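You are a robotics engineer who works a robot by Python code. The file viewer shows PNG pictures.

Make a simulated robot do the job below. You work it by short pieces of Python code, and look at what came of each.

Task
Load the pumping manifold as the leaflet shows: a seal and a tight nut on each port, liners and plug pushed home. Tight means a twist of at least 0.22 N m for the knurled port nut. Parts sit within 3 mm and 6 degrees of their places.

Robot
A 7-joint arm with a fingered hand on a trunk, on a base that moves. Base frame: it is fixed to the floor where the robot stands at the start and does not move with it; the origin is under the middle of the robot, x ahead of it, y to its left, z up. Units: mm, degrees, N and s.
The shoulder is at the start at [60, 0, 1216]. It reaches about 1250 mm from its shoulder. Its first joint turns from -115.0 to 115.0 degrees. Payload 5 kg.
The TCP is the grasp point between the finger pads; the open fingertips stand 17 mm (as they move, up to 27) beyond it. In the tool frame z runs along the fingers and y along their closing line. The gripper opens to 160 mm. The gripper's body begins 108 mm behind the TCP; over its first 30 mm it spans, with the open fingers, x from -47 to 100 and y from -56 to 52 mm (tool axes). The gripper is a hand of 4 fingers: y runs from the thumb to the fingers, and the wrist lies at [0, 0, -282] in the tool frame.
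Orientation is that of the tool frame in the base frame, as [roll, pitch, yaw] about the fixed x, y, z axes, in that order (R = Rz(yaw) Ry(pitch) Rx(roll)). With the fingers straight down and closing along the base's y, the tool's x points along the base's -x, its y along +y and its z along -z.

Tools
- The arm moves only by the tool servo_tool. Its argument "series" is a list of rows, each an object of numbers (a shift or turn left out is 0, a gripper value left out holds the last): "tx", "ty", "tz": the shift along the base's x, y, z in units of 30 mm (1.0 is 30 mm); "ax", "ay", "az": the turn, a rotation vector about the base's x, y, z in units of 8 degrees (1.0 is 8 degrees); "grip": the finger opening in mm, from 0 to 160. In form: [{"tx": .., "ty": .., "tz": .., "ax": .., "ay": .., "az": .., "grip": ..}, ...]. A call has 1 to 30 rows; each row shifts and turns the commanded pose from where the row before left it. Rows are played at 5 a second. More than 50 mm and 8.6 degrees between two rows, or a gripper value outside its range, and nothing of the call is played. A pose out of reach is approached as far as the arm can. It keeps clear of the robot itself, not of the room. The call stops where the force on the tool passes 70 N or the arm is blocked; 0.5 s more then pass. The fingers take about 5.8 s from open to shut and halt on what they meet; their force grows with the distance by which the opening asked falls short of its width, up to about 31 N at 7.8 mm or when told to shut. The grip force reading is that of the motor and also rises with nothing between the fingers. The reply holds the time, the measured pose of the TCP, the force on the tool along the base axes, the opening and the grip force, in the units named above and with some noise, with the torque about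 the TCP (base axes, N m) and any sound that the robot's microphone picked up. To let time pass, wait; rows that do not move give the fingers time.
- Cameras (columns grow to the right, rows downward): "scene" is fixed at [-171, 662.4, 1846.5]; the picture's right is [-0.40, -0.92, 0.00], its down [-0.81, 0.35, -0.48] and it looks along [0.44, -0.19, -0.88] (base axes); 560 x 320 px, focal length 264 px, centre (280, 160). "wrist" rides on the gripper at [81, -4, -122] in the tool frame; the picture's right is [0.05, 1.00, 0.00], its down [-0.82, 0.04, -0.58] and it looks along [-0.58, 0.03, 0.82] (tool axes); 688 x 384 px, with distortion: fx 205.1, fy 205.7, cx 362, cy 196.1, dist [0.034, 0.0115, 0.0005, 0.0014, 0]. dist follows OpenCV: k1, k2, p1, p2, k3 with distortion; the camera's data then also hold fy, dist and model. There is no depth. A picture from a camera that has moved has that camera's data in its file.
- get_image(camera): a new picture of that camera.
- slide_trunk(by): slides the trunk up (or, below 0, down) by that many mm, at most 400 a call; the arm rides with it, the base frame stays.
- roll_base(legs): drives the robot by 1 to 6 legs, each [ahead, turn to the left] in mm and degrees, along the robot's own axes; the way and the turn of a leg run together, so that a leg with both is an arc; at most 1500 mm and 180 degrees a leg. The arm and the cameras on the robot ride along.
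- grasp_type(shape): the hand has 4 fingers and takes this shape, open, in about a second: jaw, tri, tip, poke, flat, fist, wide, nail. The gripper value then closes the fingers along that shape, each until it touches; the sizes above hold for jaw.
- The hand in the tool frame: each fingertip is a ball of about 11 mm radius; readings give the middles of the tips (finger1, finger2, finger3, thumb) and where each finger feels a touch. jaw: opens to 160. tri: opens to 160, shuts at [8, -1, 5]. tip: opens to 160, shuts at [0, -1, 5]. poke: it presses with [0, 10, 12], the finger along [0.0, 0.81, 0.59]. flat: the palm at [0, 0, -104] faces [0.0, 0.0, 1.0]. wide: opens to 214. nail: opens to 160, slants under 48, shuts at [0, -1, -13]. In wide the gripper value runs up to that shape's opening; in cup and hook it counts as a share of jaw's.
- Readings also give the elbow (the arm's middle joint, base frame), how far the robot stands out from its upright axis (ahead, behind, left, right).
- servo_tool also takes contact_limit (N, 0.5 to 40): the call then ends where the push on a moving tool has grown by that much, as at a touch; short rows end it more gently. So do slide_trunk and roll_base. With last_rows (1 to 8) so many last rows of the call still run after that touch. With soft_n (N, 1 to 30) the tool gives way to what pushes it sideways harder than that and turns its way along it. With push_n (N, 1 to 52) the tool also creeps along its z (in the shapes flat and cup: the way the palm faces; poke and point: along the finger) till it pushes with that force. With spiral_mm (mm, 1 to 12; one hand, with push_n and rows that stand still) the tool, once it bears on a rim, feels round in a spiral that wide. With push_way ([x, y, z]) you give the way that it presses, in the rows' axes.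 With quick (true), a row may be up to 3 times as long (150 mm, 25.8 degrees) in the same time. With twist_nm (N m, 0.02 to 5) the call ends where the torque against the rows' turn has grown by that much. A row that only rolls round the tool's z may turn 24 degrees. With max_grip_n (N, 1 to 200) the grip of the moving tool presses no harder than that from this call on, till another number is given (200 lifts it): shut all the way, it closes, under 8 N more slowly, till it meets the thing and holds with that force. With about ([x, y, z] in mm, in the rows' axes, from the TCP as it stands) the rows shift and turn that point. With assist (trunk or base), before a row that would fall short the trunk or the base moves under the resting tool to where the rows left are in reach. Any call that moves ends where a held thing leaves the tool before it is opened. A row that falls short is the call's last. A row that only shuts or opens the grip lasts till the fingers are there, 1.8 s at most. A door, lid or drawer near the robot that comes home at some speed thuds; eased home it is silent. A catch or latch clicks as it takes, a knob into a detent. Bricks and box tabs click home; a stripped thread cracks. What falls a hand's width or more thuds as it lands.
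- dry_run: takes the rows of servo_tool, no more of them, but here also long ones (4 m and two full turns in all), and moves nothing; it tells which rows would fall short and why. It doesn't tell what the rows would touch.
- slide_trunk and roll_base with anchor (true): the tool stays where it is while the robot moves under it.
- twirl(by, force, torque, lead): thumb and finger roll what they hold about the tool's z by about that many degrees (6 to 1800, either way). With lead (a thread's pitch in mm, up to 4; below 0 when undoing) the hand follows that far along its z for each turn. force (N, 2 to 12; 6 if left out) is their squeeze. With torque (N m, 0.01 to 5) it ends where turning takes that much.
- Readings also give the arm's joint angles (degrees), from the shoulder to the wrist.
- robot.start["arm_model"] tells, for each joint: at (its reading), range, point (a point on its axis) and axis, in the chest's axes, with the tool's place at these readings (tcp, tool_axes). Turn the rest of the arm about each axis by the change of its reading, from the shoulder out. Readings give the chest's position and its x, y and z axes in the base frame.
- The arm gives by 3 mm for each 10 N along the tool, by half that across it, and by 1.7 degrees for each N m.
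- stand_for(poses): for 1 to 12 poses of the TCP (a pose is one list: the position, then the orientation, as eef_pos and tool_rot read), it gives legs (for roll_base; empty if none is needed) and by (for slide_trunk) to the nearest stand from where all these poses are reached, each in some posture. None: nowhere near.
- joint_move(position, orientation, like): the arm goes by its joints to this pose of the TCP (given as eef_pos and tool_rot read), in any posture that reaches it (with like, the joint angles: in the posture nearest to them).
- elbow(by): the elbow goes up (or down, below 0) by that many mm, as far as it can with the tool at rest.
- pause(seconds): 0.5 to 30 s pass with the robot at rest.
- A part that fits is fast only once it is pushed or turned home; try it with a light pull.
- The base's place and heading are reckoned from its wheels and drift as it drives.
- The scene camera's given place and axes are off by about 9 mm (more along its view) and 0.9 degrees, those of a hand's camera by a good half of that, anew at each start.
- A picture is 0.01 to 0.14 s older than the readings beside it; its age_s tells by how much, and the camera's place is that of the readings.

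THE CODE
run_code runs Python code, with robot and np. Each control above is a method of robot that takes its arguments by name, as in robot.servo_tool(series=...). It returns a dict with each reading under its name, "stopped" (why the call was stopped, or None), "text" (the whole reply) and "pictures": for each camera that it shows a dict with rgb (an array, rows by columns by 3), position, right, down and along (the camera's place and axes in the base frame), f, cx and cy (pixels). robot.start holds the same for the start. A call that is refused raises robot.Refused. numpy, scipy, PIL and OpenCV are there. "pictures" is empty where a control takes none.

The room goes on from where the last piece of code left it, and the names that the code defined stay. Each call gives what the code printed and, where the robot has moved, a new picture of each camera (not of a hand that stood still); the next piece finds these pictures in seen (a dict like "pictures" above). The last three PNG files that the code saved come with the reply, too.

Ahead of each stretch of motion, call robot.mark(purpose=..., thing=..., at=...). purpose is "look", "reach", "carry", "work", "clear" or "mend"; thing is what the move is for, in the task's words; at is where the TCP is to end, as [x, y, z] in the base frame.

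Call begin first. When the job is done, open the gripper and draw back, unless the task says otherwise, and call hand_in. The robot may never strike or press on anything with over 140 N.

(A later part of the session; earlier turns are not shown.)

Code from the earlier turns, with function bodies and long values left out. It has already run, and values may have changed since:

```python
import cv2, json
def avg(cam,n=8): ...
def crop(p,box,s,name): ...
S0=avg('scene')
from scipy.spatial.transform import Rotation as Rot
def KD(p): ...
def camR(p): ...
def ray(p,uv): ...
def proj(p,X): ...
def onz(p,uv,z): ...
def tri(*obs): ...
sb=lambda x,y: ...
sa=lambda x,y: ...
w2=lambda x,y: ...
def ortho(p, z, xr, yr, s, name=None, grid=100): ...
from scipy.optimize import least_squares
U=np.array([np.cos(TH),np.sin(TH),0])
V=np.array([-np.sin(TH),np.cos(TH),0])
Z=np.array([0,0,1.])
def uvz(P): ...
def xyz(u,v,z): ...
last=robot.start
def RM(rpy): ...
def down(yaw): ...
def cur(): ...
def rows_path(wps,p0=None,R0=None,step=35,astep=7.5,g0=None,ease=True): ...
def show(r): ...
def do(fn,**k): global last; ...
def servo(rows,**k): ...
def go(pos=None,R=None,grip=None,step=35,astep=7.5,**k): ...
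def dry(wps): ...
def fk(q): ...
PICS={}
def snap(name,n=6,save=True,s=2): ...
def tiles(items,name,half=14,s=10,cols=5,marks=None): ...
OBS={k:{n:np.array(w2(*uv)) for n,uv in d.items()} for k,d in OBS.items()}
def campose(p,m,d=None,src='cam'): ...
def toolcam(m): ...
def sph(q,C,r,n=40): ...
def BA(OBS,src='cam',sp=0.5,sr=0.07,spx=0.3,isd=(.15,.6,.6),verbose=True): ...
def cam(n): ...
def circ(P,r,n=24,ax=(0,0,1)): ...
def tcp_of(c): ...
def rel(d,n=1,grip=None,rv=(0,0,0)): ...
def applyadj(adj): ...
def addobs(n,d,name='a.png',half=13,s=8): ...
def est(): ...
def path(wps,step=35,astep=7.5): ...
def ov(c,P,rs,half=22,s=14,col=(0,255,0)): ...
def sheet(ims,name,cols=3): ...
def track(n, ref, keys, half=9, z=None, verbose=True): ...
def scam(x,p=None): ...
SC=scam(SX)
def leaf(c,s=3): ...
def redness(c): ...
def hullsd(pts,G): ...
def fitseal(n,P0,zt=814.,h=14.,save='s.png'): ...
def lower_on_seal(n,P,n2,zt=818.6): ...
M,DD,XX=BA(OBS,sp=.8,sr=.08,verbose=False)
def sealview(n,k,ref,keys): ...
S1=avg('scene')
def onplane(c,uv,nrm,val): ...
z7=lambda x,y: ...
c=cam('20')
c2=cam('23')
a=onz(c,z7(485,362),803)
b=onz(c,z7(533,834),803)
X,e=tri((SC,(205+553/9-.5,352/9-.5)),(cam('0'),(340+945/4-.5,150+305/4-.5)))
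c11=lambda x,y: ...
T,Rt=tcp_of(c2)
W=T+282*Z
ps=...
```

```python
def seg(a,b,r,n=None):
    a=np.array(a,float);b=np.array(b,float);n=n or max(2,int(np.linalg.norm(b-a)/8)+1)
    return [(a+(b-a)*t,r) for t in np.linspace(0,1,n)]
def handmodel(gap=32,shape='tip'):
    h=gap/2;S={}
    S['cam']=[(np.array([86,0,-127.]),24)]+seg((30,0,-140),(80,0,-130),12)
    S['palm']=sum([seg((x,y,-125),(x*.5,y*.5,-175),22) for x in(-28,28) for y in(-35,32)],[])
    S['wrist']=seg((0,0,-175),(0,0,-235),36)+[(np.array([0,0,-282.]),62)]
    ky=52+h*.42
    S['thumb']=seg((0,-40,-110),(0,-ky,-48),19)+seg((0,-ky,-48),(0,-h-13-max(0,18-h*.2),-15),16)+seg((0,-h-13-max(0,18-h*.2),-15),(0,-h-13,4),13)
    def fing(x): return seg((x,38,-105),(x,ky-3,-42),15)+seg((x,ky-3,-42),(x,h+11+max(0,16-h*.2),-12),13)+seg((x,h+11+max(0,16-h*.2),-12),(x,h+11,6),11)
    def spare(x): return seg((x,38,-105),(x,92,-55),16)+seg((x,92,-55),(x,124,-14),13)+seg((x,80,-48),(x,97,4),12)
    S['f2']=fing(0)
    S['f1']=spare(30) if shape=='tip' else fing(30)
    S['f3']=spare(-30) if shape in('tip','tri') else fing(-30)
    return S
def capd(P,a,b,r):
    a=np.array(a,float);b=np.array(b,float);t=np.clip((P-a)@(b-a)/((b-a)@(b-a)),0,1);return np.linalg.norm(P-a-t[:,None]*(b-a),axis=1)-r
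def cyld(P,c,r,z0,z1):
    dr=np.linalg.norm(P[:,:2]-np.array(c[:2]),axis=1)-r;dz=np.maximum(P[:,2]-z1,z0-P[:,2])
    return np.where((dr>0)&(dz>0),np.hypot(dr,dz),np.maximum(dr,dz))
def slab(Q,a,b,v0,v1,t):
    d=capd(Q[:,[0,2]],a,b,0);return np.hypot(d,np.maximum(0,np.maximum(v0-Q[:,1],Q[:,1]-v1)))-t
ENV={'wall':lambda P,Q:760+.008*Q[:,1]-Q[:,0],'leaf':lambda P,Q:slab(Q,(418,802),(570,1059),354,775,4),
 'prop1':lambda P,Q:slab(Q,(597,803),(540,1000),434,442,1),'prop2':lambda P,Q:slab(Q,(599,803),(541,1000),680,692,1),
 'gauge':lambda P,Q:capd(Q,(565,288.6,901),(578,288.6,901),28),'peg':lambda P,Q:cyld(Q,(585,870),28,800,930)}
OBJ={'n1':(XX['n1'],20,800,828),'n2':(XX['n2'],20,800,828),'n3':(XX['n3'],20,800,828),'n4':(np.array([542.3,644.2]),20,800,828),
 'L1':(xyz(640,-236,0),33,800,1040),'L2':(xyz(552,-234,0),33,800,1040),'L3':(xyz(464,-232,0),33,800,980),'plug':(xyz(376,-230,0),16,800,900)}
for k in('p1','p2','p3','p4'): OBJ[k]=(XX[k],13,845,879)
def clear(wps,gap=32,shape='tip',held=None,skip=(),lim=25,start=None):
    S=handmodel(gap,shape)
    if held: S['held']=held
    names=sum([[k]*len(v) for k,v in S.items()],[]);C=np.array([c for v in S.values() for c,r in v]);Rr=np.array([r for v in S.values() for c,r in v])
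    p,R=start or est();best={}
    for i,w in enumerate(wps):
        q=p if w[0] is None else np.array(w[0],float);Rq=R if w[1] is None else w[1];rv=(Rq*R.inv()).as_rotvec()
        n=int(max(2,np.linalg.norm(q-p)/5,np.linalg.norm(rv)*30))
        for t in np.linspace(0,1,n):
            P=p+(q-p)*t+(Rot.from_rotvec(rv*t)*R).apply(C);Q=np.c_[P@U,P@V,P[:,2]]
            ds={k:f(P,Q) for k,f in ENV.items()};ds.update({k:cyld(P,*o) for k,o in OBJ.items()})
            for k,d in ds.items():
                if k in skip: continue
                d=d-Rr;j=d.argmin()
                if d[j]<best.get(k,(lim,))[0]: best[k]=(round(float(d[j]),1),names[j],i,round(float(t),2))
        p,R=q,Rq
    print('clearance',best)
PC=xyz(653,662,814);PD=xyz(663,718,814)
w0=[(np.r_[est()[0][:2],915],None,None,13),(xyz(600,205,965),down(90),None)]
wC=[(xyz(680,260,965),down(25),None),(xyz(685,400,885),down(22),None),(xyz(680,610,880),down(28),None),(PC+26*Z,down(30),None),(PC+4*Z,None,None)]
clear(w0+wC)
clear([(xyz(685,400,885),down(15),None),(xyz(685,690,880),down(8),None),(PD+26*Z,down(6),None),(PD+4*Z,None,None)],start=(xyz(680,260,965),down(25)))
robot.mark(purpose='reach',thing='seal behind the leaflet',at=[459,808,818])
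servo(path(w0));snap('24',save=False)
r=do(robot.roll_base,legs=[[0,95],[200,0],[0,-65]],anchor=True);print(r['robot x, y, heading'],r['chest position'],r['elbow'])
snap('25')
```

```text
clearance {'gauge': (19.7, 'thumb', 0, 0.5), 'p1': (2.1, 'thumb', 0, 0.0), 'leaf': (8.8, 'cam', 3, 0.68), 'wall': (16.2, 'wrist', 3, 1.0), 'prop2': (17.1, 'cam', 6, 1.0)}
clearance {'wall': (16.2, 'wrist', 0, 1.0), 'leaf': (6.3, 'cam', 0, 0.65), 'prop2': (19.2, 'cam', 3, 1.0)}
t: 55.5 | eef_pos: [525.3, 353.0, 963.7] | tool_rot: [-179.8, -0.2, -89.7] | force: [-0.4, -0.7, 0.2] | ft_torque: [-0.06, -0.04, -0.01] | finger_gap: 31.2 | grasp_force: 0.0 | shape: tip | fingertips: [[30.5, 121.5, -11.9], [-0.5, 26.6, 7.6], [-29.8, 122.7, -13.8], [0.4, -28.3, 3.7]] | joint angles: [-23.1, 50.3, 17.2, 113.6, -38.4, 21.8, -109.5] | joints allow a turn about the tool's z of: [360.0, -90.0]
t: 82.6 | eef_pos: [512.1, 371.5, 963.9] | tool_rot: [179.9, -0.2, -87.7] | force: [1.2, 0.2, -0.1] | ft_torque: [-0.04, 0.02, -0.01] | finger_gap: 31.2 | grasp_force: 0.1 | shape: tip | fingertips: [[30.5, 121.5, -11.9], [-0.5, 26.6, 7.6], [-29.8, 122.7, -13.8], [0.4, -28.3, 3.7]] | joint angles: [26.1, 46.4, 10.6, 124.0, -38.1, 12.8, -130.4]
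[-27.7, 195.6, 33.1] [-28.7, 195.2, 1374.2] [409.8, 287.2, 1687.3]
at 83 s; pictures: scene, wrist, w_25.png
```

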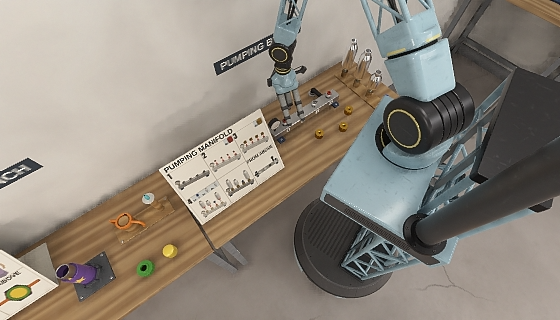

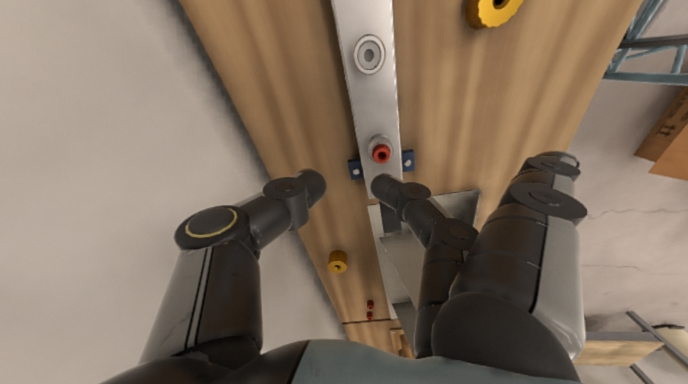

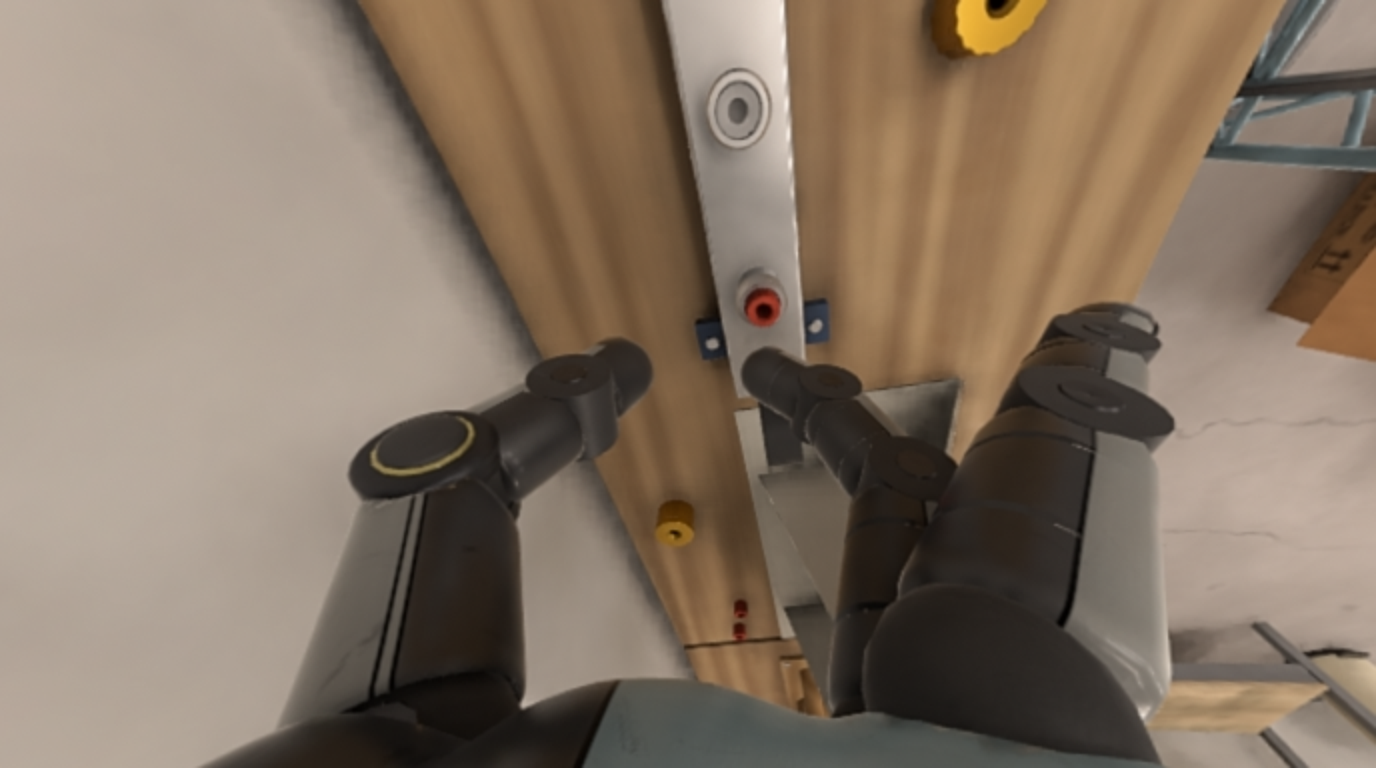

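```python
pts={'p2':(739,108),'s1':(763,311),'scrLF':(816,326),'scrLB':(712,344),'n4':(676,534),'leafBR':(960,379),'plateR':(734,410),'sC':(740,613),'sD':(739,635)}
XX['s1']=XX['p1']+8.5*Z;XX['leafBR']=xyz(414.1,354.8,804);XX['plateR']=xyz(605.7,354,803);XX['sC']=PC;XX['sD']=PD;XX['n4']=np.array([542.3,644.2,823.7])
uv25={k:np.array(w2(*v))+.3 for k,v in pts.items()}
g=lambda n:cv2.cvtColor(PICS[n]['rgb'],cv2.COLOR_RGB2GRAY)
c24=cam('24')
uv24,st,_=cv2.calcOpticalFlowPyrLK(g('25'),g('24'),np.float32(list(uv25.values())),np.float32(proj(c24,[XX[k] for k in pts])),winSize=(15,15),maxLevel=1,flags=cv2.OPTFLOW_USE_INITIAL_FLOW)
print(uv24-np.array(list(uv25.values())));print(uv24-proj(c24,[XX[k] for k in pts]))
def xf(p,D):
    Rz=Rot.from_euler('z',D[0],degrees=True);q=dict(p)
    q['position']=Rz.apply(np.array(p['position'],float))+[D[1],D[2],D[3]]
    for k in('right','down','along'): q[k]=Rz.apply(np.array(p[k],float))
    return q
raw25=dict(PICS['25']);c=campose(raw25,M)
wt=np.array([1,.7,1,1,.6,.5,.5,.4,.4])
s=least_squares(lambda D:np.r_[((proj(xf(c,D),[XX[k] for k in pts])-np.array(list(uv25.values())))*wt[:,None]/.3).ravel(),D[3]/.7],np.zeros(4),loss='soft_l1');print(s.x,s.fun)
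print(tcp_of(xf(c,s.x))[0],tcp_of(c24)[0],tcp_of(xf(c,s.x))[1].as_euler('xyz',degrees=True),tcp_of(c24)[1].as_euler('xyz',degrees=True))
tiles([('25',uv,k) for k,uv in uv25.items()],'a.png',half=13,s=8,cols=5)
```

```text
[[ 0.14 14.39]
 [ 1.69  8.65]
 [ 1.35  5.48]
 [ 2.24  5.77]
 [ 4.46  3.46]
 [ 1.96  3.81]
 [ 3.06  4.73]
 [ 4.56  1.8 ]
 [ 4.81  1.71]]
[[-0.68  1.27]
 [-0.72  2.36]
 [-0.8   1.49]
 [-0.25  1.32]
 [-0.18  0.5 ]
 [-3.1   1.33]
 [-0.9  -0.26]
 [-0.48  0.71]
 [-0.69  0.57]]
[-0.74  6.54 -2.9  -0.31] [-0.04  1.75  0.47 -1.33  0.15 -1.28 -2.14 -2.04 -0.76  0.81  4.37  0.48  0.78  2.3  -0.26 -0.41  0.08 -0.09 -0.44]
[524.38 362.23 964.66] [527.35 352.98 965.85] [179.88  -0.24 -88.51] [-179.88   -0.24  -89.86]
at 83 s; pictures: a.png
```

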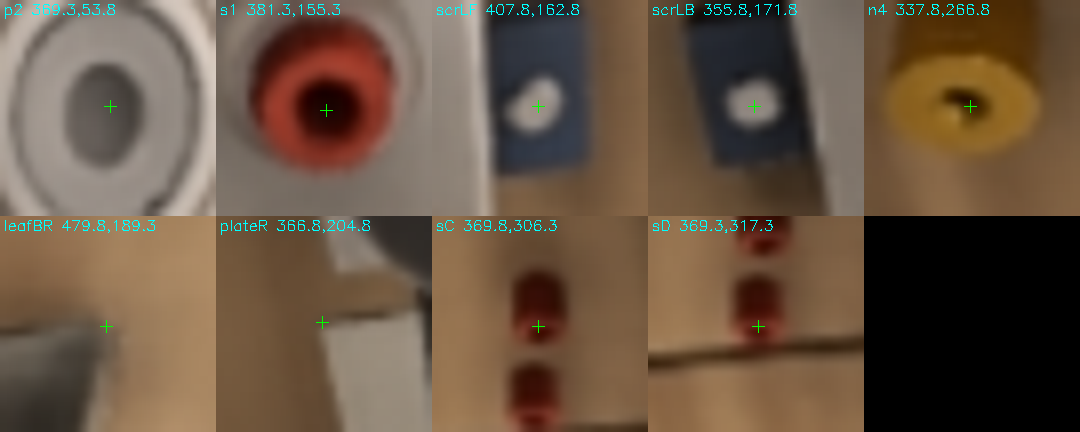

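```python
DR=np.array([-0.74,6.5,-2.9,0.0])
def RD(): return Rot.from_euler('z',DR[0],degrees=True)
def toworld(r):
    r=dict(r);r['raw_pos']=r['eef_pos']
    r['eef_pos']=RD().apply(np.array(r['eef_pos'],float))+DR[1:];r['tool_rot']=(RD()*RM(r['tool_rot'])).as_euler('xyz',degrees=True);return r
def toread(P): return RD().inv().apply(np.array(P,float)-DR[1:])
def mark(purpose,thing,at): robot.mark(purpose=purpose,thing=thing,at=[float(round(a,1)) for a in toread(at)])
def do(fn,**k):
    global last
    r=fn(**k); last=toworld(r); show(r); print('   world',last['eef_pos'],'uvz',uvz(last['eef_pos']),'yaw %.1f'%((last['tool_rot'][2]+360)%360-180)); return last
last=toworld(last)
_avg=avg
def avg(cam,n=8):
    p=_avg(cam,n); return xf(p,DR) if cam=='wrist' else p
def est():
    p=xf(robot.get_image(camera='wrist')['pictures']['wrist'],DR)
    T1,R1=tcp_of(campose(p,M)); T2,R2=cur()
    return (T1+T2)/2,Rot.concatenate([R1,R2]).mean()
def conv(rows):
    out=[]
    for r in rows:
        r=dict(r);t=RD().inv().apply([r['tx'],r['ty'],r['tz']]);a=RD().inv().apply([r['ax'],r['ay'],r['az']])
        r.update(tx=float(t[0]),ty=float(t[1]),tz=float(t[2]),ax=float(a[0]),ay=float(a[1]),az=float(a[2]));out.append(r)
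    return out
def servo(rows,**k):
    rows=conv(rows)
    for i in range(0,len(rows),30):
        r=do(robot.servo_tool,series=rows[i:i+30],**k)
        if r.get('stopped'): break
    return r
def dry(wps):
    t=robot.dry_run(series=conv(rows_path([w[:3] for w in wps],step=150,astep=25)))['text'].split('\n')[0];print(t);return t.startswith('every')
snap('25',save=False);print(est()[0])
wC=[(xyz(660,215,940),down(50),None),(xyz(680,290,875),down(26),None),(xyz(678,440,868),down(26),None)]
wC2=[(xyz(672,610,865),down(28),None),(PC+26*Z,down(30),None,20)]
clear(wC+wC2+[(PC+4*Z,None,None)])
if dry(wC+wC2+[(PC+4*Z,None,None)]):
    servo(path(wC,step=30));snap('26')
```

```text
[523.85 362.08 964.44]
clearance {'gauge': (-13.2, 'f1', 1, 0.21), 'wall': (20.3, 'wrist', 1, 1.0), 'leaf': (18.8, 'cam', 5, 0.0), 'n4': (21.5, 'thumb', 3, 0.52), 'prop1': (24.4, 'cam', 3, 0.12), 'prop2': (17.1, 'cam', 5, 1.0)}
every row is in reach
t: 86.3 | eef_pos: [524.4, 613.9, 867.3] | tool_rot: [-179.5, 0.0, -153.1] | force: [-0.4, 0.0, 0.6] | ft_torque: [0.05, 0.01, -0.01] | finger_gap: 31.2 | grasp_force: 0.0 | shape: tip | fingertips: [[30.5, 121.5, -11.9], [-0.5, 26.6, 7.6], [-29.8, 122.7, -13.8], [0.4, -28.3, 3.7]] | joint angles: [-4.2, 61.3, 0.4, 101.7, -2.6, 17.1, -76.7] | joints allow a turn about the tool's z of: [310.0, -150.0]
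   world [538.78 604.18 867.3 ] uvz [676.8  444.14 867.3 ] yaw 26.2
at 86 s; pictures: scene, wrist, w_26.png
```

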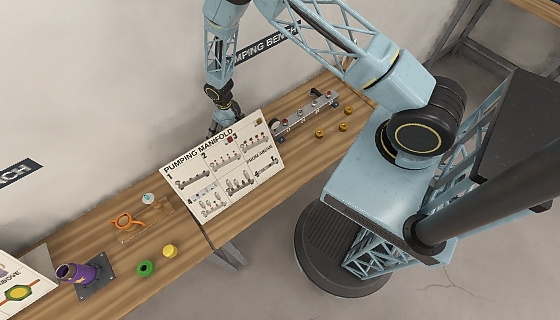

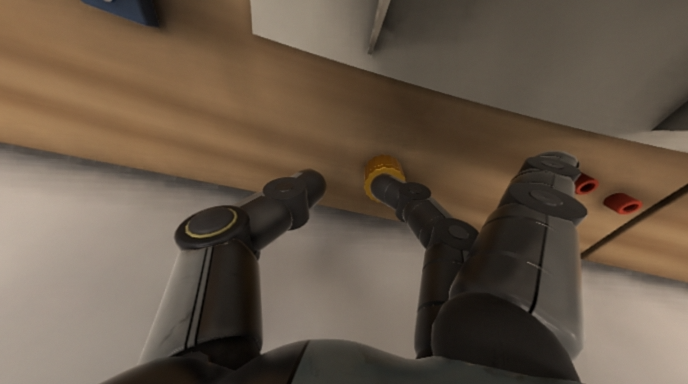

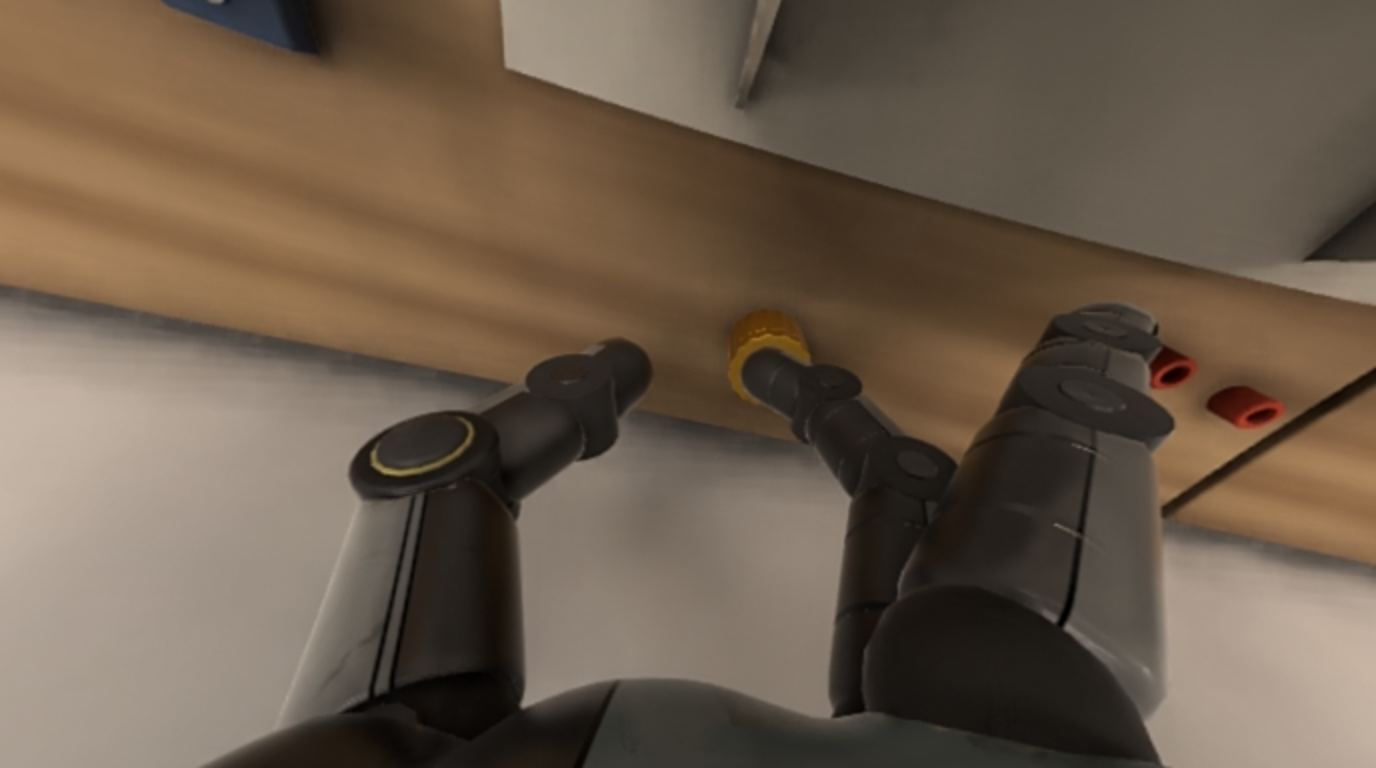

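```python
def _gauge(P,Q):
    dr=np.hypot(Q[:,1]-288.6,Q[:,2]-901)-27.5;du=np.abs(Q[:,0]-571.5)-11
    return np.where((dr>0)&(du>0),np.hypot(dr,du),np.maximum(dr,du))
ENV['gauge']=_gauge
_clear=clear
import io,contextlib,ast
def clear(*a,minc=5,**k):
    b=io.StringIO()
    with contextlib.redirect_stdout(b): _clear(*a,**k)
    t=b.getvalue().strip();print(t);best=ast.literal_eval(t[len('clearance '):])
    return all(v[0]>=minc for v in best.values())
def run(w,step=35,**k):
    assert clear(w,**k),'clearance'
    assert dry(w),'reach'
    return servo(path(w,step=step))
c=cam('26');PC=onz(c,w2(1174,372),814);PD=onz(c,w2(1261,414),814);print(uvz(PC),uvz(PD))
print('props',uvz(onz(c,w2(740,107),803)),uvz(onz(c,w2(1305,261),803)),uvz(onz(c,w2(505,68),803)))
run([(xyz(672,610,865),down(28),None),(PC+26*Z,down(30),None,20)],step=30)
snap('27');PC,T=fitseal('27',PC);PD,_=fitseal('27',PD,save=None)
clear([(PC+4*Z,None,None)])
```

```text
[649.33 671.89 814.  ] [660.8  730.23 814.  ]
props [594.56 438.65 803.  ] [595.53 687.52 803.  ] [605.34 355.   803.  ]
clearance {'leaf': (15.6, 'cam', 1, 1.0), 'prop1': (23.1, 'cam', 0, 0.09), 'n4': (21.6, 'thumb', 0, 0.5), 'prop2': (8.8, 'cam', 1, 1.0)}
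every row is in reach
t: 88.7 | eef_pos: [437.9, 822.8, 839.6] | tool_rot: [179.8, 0.2, -149.4] | force: [-0.3, -0.1, -0.8] | ft_torque: [0.0, -0.05, 0.01] | finger_gap: 31.2 | grasp_force: 0.0 | shape: tip | fingertips: [[30.5, 121.5, -11.9], [-0.5, 26.6, 7.6], [-29.8, 122.7, -13.8], [0.4, -28.3, 3.7]] | joint angles: [-21.8, 69.0, -0.1, 84.5, 0.5, 26.2, -66.1] | joints allow a turn about the tool's z of: [280.0, -150.0]
   world [454.99 814.18 839.6 ] uvz [650.21 668.67 839.6 ] yaw 29.9
seal [454.64 820.04 814.  ] [651.39 674.43 814.  ] dil -0.54 TCP [455.85 815.03 840.22] d [ -1.21   5.02 -26.22]
seal [454.64 820.04 814.  ] [651.39 674.43 814.  ] dil -0.54 TCP [455.85 815.03 840.22] d [ -1.21   5.02 -26.22]
clearance {'leaf': (16.7, 'cam', 0, 0.0), 'prop2': (5.1, 'cam', 0, 1.0)}
at 89 s; pictures: scene, wrist, w_27.png, s.png
```

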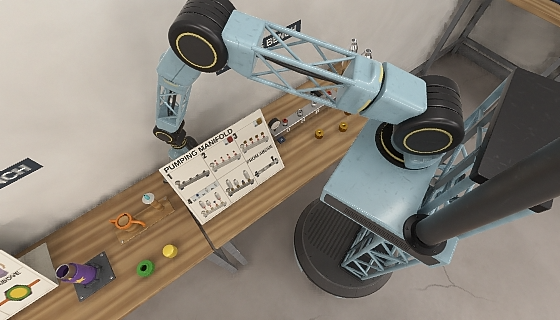

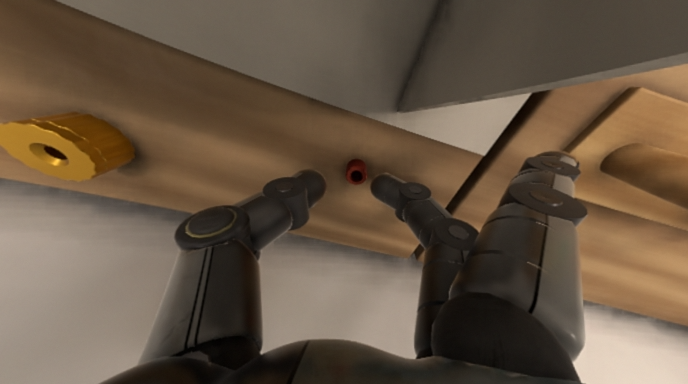

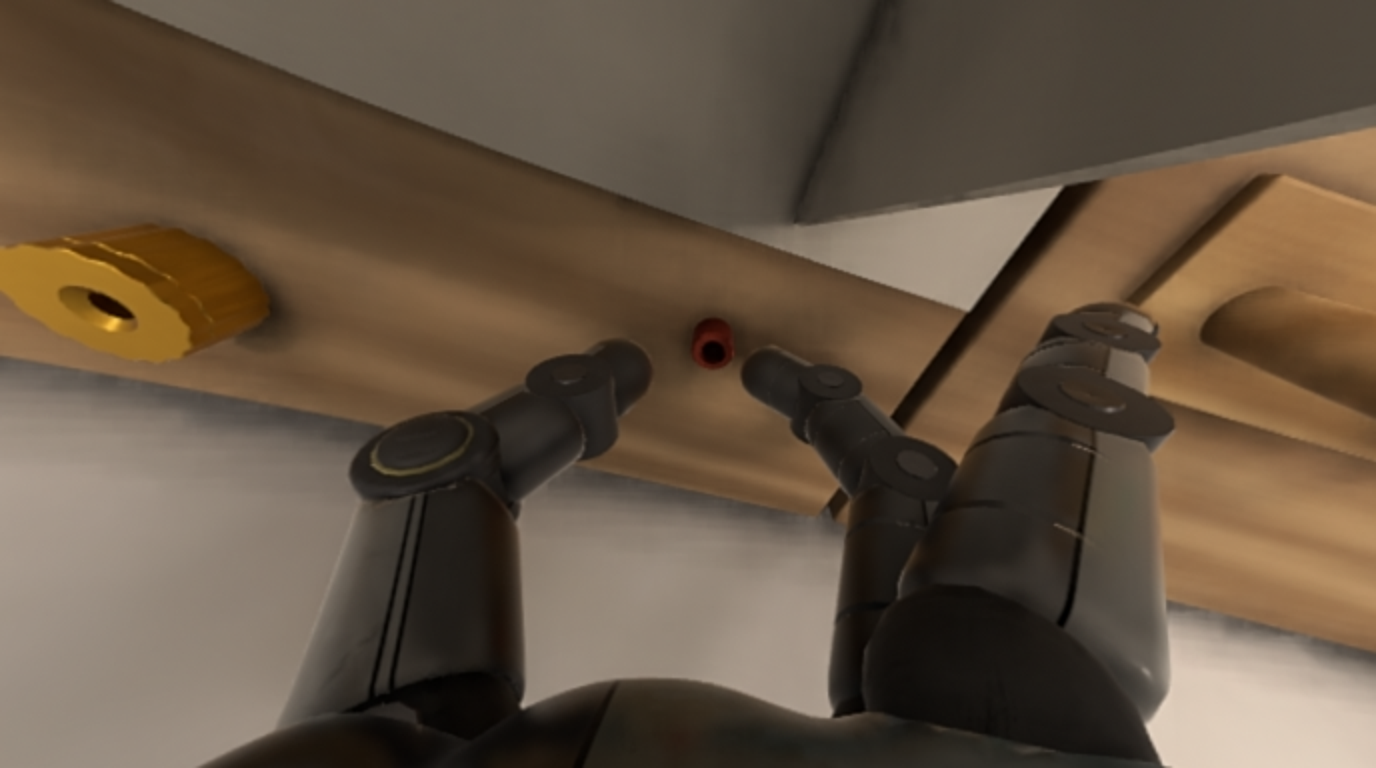

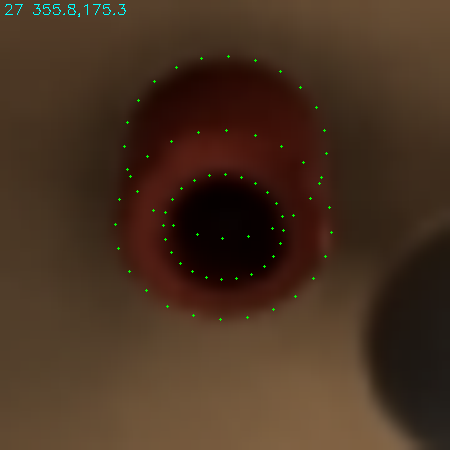

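```python
ENV['prop1']=lambda P,Q:slab(Q,(596,803),(539,1000),436,442,1);ENV['prop2']=lambda P,Q:slab(Q,(597,803),(540,1000),686,692,1)
PD=xyz(662.5,732.5,814)
c=cam('27');print(uvz(onz(c,w2(795,222),803)),'n4',onz(c,w2(98,309),827))
PC=lower_on_seal('27',PC+.4*U,'28')
```

```text
[596.13 689.39 803.  ] n4 [541.61 643.29 827.  ]
t: 90.5 | eef_pos: [436.2, 828.6, 818.5] | tool_rot: [179.7, 0.2, -149.4] | force: [0.5, -0.1, 0.9] | ft_torque: [0.03, -0.01, 0.04] | finger_gap: 31.4 | grasp_force: 0.1 | shape: tip | fingertips: [[30.5, 121.5, -11.9], [-0.5, 26.6, 7.6], [-29.8, 122.7, -13.8], [0.4, -28.3, 3.7]] | joint angles: [-22.0, 71.3, 0.1, 82.6, 0.4, 25.8, -65.8] | joints allow a turn about the tool's z of: [280.0, -150.0]
   world [453.37 820.   818.5 ] uvz [650.15 674.72 818.5 ] yaw 29.9
seal [453.12 819.26 814.  ] [649.72 674.07 814.  ] dil -0.43 TCP [453.13 819.03 819.06] d [-0.01  0.23 -5.06]
in tool [-0.09  0.18  5.06]
at 90 s; pictures: scene, wrist, a.png
```

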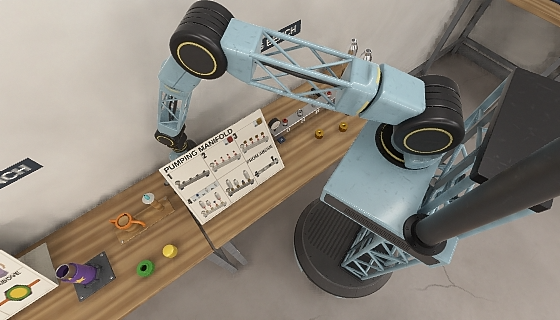

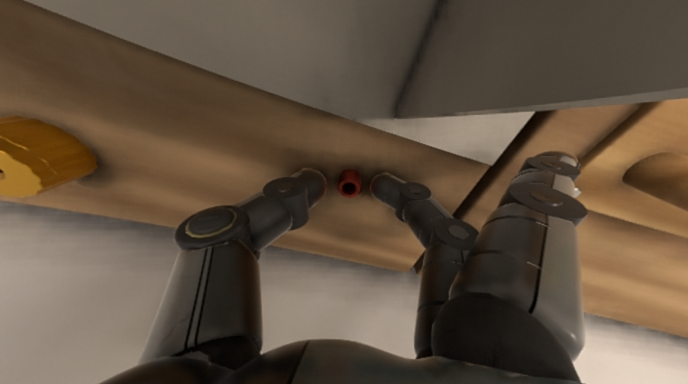

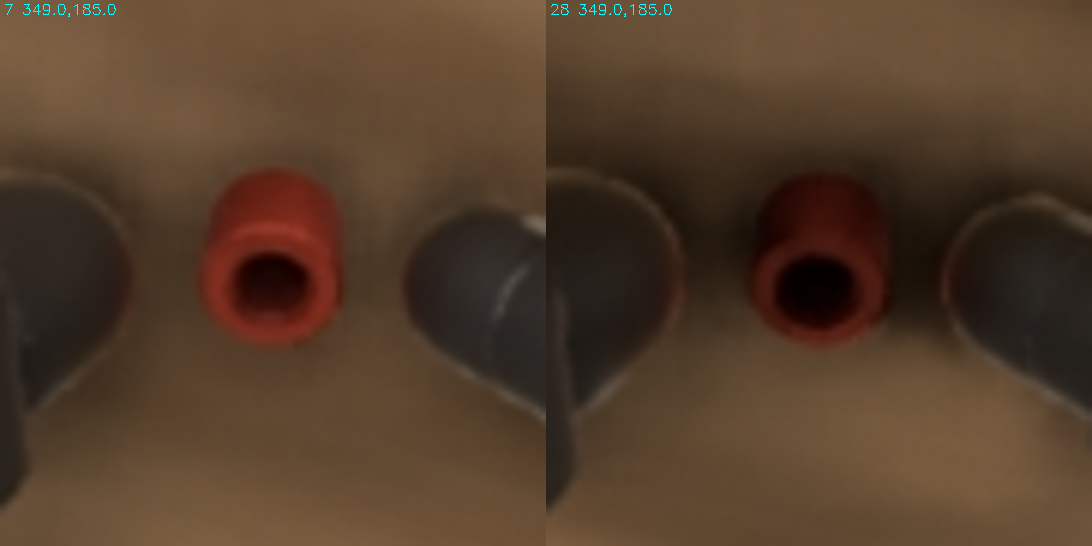

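```python
servo(rel((0,0,0),2)+rel((0,0,0),2,grip=0),push_n=2,max_grip_n=6)
assert 11<last['finger_gap']<18
mark('carry','seal to port 3',XX['p3']+19*Z)
T,_=est()
servo(path([(T+16*Z+2*U,None,None,8),(T+40*Z+14*U-8*V,None,None,15)]))
snap('29',save=False)
tiles([('9',(349,185),'9',[]),('29',(349,185),'29',[])],'a.png',half=45,s=6,cols=2)
assert 11<last['finger_gap']<18
Q=uvz(XX['p3'])
run([(xyz(676,600,870),down(27),None),(xyz(680,290,880),down(26),None),(xyz(655,150,930),down(42),None),(xyz(Q[0]+4,Q[1]+6,925),down(60),None)],gap=14)
snap('30')
```

```text
t: 93.0 | eef_pos: [436.2, 828.6, 818.1] | tool_rot: [179.8, 0.2, -149.4] | force: [0.0, 0.2, 3.4] | mean force: [0.24, 0.04, 2.1] | ft_torque: [-0.09, -0.05, 0.01] | finger_gap: 13.0 | grasp_force: 5.6 | shape: tip | fingertips: [[30.9, 102.1, 1.5], [-0.4, 15.0, 6.2], [-29.6, 101.6, 2.3], [0.9, -20.8, 4.4]] | touch: [-, [0.3, 5.9, 6.4], -, [1.5, -14.6, 8.8]] | joint angles: [-22.1, 71.3, 0.0, 82.5, 0.4, 25.9, -65.7] | joints allow a turn about the tool's z of: [280.0, -150.0]
   world [453.37 820.   818.1 ] uvz [650.15 674.72 818.1 ] yaw 29.9
t: 94.5 | eef_pos: [451.1, 825.4, 859.2] | tool_rot: [179.7, 0.3, -149.4] | force: [0.4, -0.1, 0.3] | ft_torque: [0.01, -0.02, 0.03] | finger_gap: 12.9 | grasp_force: 5.6 | shape: tip | fingertips: [[29.7, 95.8, 4.3], [-0.4, 15.0, 6.2], [-29.8, 94.7, 4.0], [0.9, -20.8, 4.4]] | touch: [-, [0.3, 6.6, 6.3], -, [-0.2, -10.2, 4.1]] | joint angles: [-20.6, 67.6, 0.4, 84.2, -0.2, 27.9, -66.5] | joints allow a turn about the tool's z of: [280.0, -150.0]
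   world [468.22 816.61 859.2 ] uvz [663.62 667.6  859.2 ] yaw 29.9
clearance {'leaf': (17.4, 'cam', 0, 0.0), 'wall': (20.3, 'wrist', 1, 1.0), 'gauge': (-8.8, 'f1', 2, 0.76)}
Traceback (most recent call last):
  File "code49", line 11, in <module>
    run([(xyz(676,600,870),down(27),None),(xyz(680,290,880),down(26),None),(xyz(655,150,930),down(42),None),(xyz(Q[0]+4,Q[1]+6,925),down(60),None)],gap=14)
    ~~~^^^^^^^^^^^^^^^^^^^^^^^^^^^^^^^^^^^^^^^^^^^^^^^^^^^^^^^^^^^^^^^^^^^^^^^^^^^^^^^^^^^^^^^^^^^^^^^^^^^^^^^^^^^^^^^^^^^^^^^^^^^^^^^^^^^^^^^^^^^^^^^^^^^^
  File "code47", line 14, in run
    assert clear(w,**k),'clearance'
           ~~~~~^^^^^^^
AssertionError: clearance
at 94 s; pictures: scene, wrist, a.png
```

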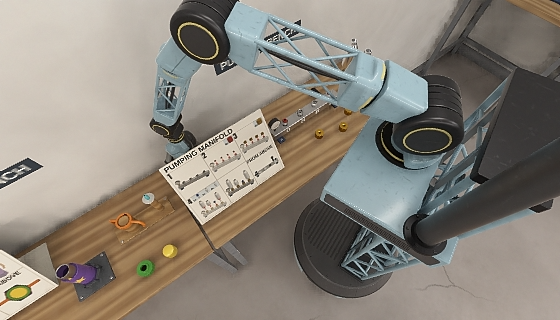

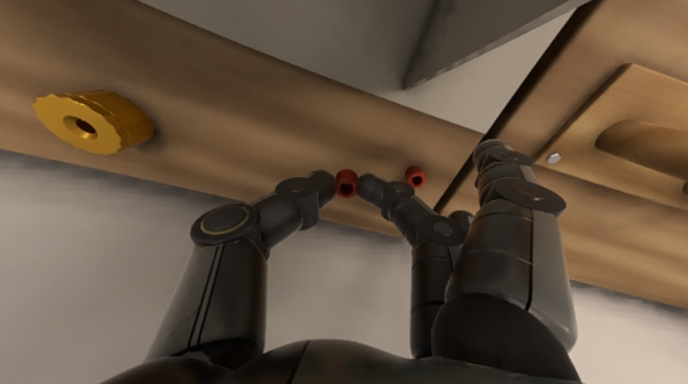

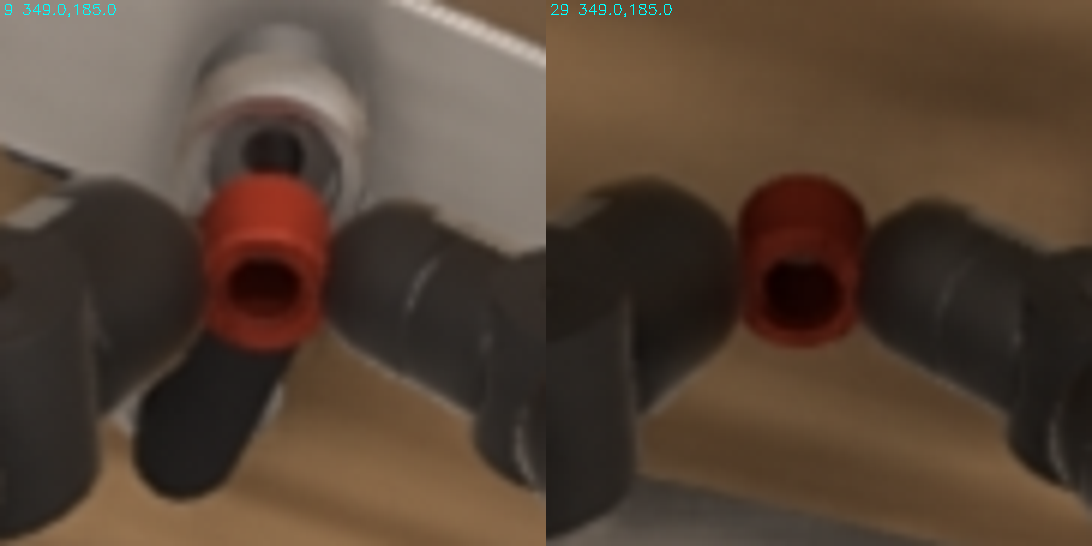

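```python
PD,_=fitseal('29',PD,save=None)
run([(xyz(676,600,870),down(25),None),(xyz(680,300,880),down(20),None),(xyz(650,130,930),down(28),None),(xyz(Q[0]+4,Q[1]+6,925),down(60),None)],gap=14)
snap('30')
c=cam('30');T,Rt=tcp_of(c);SB=np.array([0,-1.7,18.3]);Pb=T+Rt.apply(SB);print(T,XX['p3']-Pb)
sheet([ov(c,XX['p3'],(10,13),s=10),ov(c,XX['p4']+8.5*Z,(5,9),s=10),ov(c,XX['mcF'],(),s=10),ov(c,XX['mcB'],(),s=10),ov(c,Pb,(9,),s=10),ov(c,T+Rt.apply(SB-[0,0,14]),(5,9),s=10)],'b.png')
```

```text
seal [449.31 877.91 814.  ] [661.22 731.71 814.  ] dil -0.38 TCP [467.8  815.34 860.25] d [-18.49  62.57 -46.25]
clearance {'leaf': (17.4, 'cam', 0, 0.0), 'wall': (20.4, 'wrist', 2, 0.0), 'gauge': (7.6, 'f1', 2, 0.82)}
every row is in reach
t: 99.4 | eef_pos: [531.8, 210.8, 921.6] | tool_rot: [179.7, 0.1, -119.3] | force: [-0.6, -1.8, -0.9] | ft_torque: [0.01, -0.01, -0.01] | finger_gap: 10.9 | grasp_force: 6.1 | shape: tip | fingertips: [[30.2, 95.4, 5.9], [-0.2, 14.7, 7.1], [-29.8, 94.7, 4.0], [0.1, -19.5, 4.5]] | touch: [-, [-0.2, 6.9, 7.2], -, [0.0, -8.5, 4.4]] | joint angles: [40.2, 51.4, 5.7, 122.2, -32.9, 8.1, -121.5] | joints allow a turn about the tool's z of: [360.0, -90.0]
   world [540.98 201.01 921.6 ] uvz [574.57  54.15 921.6 ] yaw 60.0
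[541.   200.48 922.79] [ -6.58  -5.18 -34.38]
at 99 s; pictures: scene, wrist, w_30.png, b.png
```

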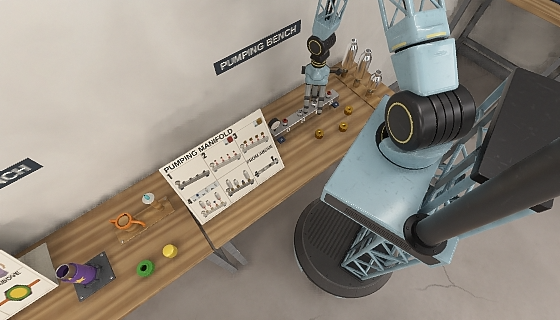

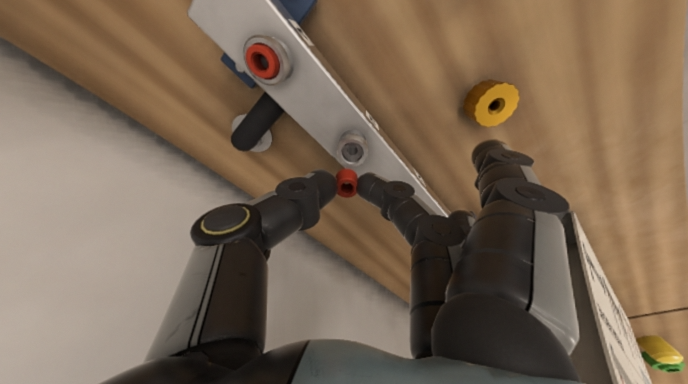

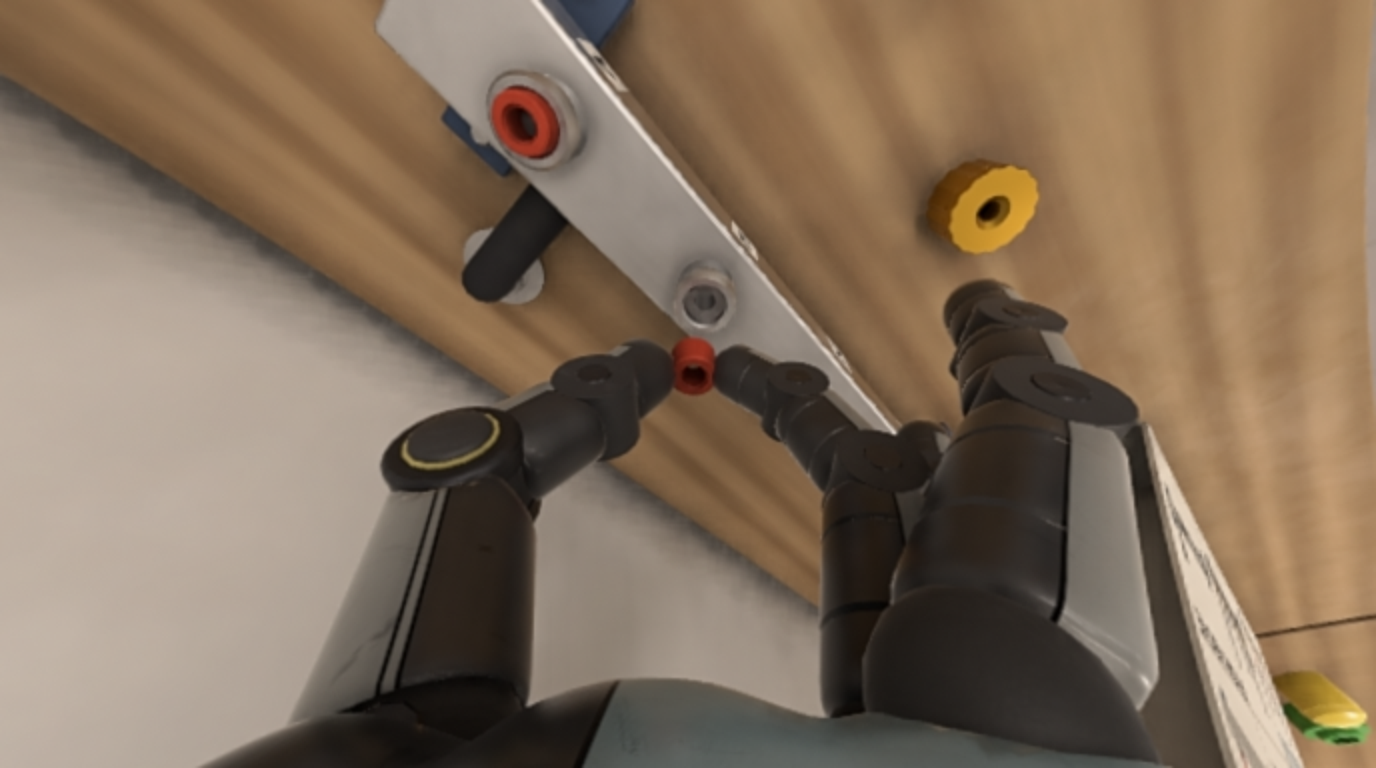

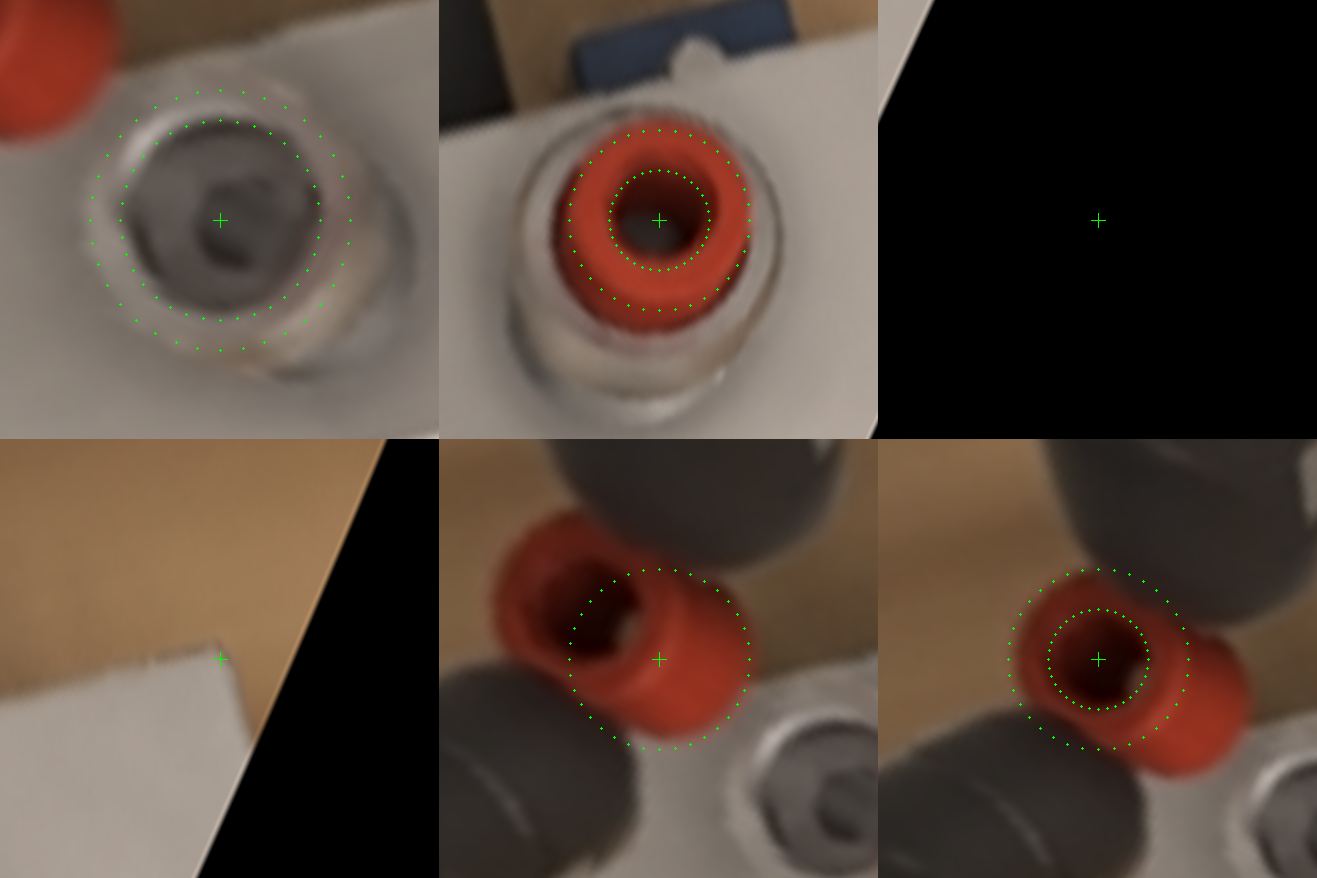

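```python
servo(rel((-6.9,-4.7,-16),1)+rel((0,0,-10),1)+rel((0,0,-4),1))
SB=np.array([0,-2.5,18.3])
def sealview(n,k,extra=None):
    snap(n,save=False)
    c=cam(n);T,Rt=tcp_of(c);Pb=T+Rt.apply(SB);print('TCP',T,'port - seal bottom',XX[k]-Pb)
    sheet([ov(c,XX[k],(10,12),s=10),ov(c,Pb,(9,),s=10),ov(c,extra,(5,9),s=10)],'b.png')
    tiles([('11',(349,180),'11',[]),(n,(349,180),n,[])],'a.png',half=35,s=9,cols=2)
sealview('31','p3',XX['p4']+8.5*Z)
```

```text
t: 100.4 | eef_pos: [524.0, 205.0, 890.9] | tool_rot: [-179.9, 0.0, -119.4] | force: [-0.4, 0.1, -0.2] | ft_torque: [0.02, 0.01, 0.01] | finger_gap: 11.9 | grasp_force: 5.8 | shape: tip | fingertips: [[30.2, 95.4, 5.9], [-0.2, 14.7, 7.1], [-29.8, 94.7, 4.0], [0.1, -19.5, 4.5]] | touch: [-, [-0.4, 7.0, 6.5], -, [0.0, -9.9, 3.5]] | joint angles: [38.2, 54.7, 2.8, 121.9, -33.6, 4.2, -120.4] | joints allow a turn about the tool's z of: [360.0, -90.0]
   world [533.1  195.32 890.9 ] uvz [565.49  50.68 890.9 ] yaw 59.9
TCP [534.85 195.21 891.86] port - seal bottom [-1.22  0.56 -3.47]
at 100 s; pictures: scene, wrist, b.png, a.png
```

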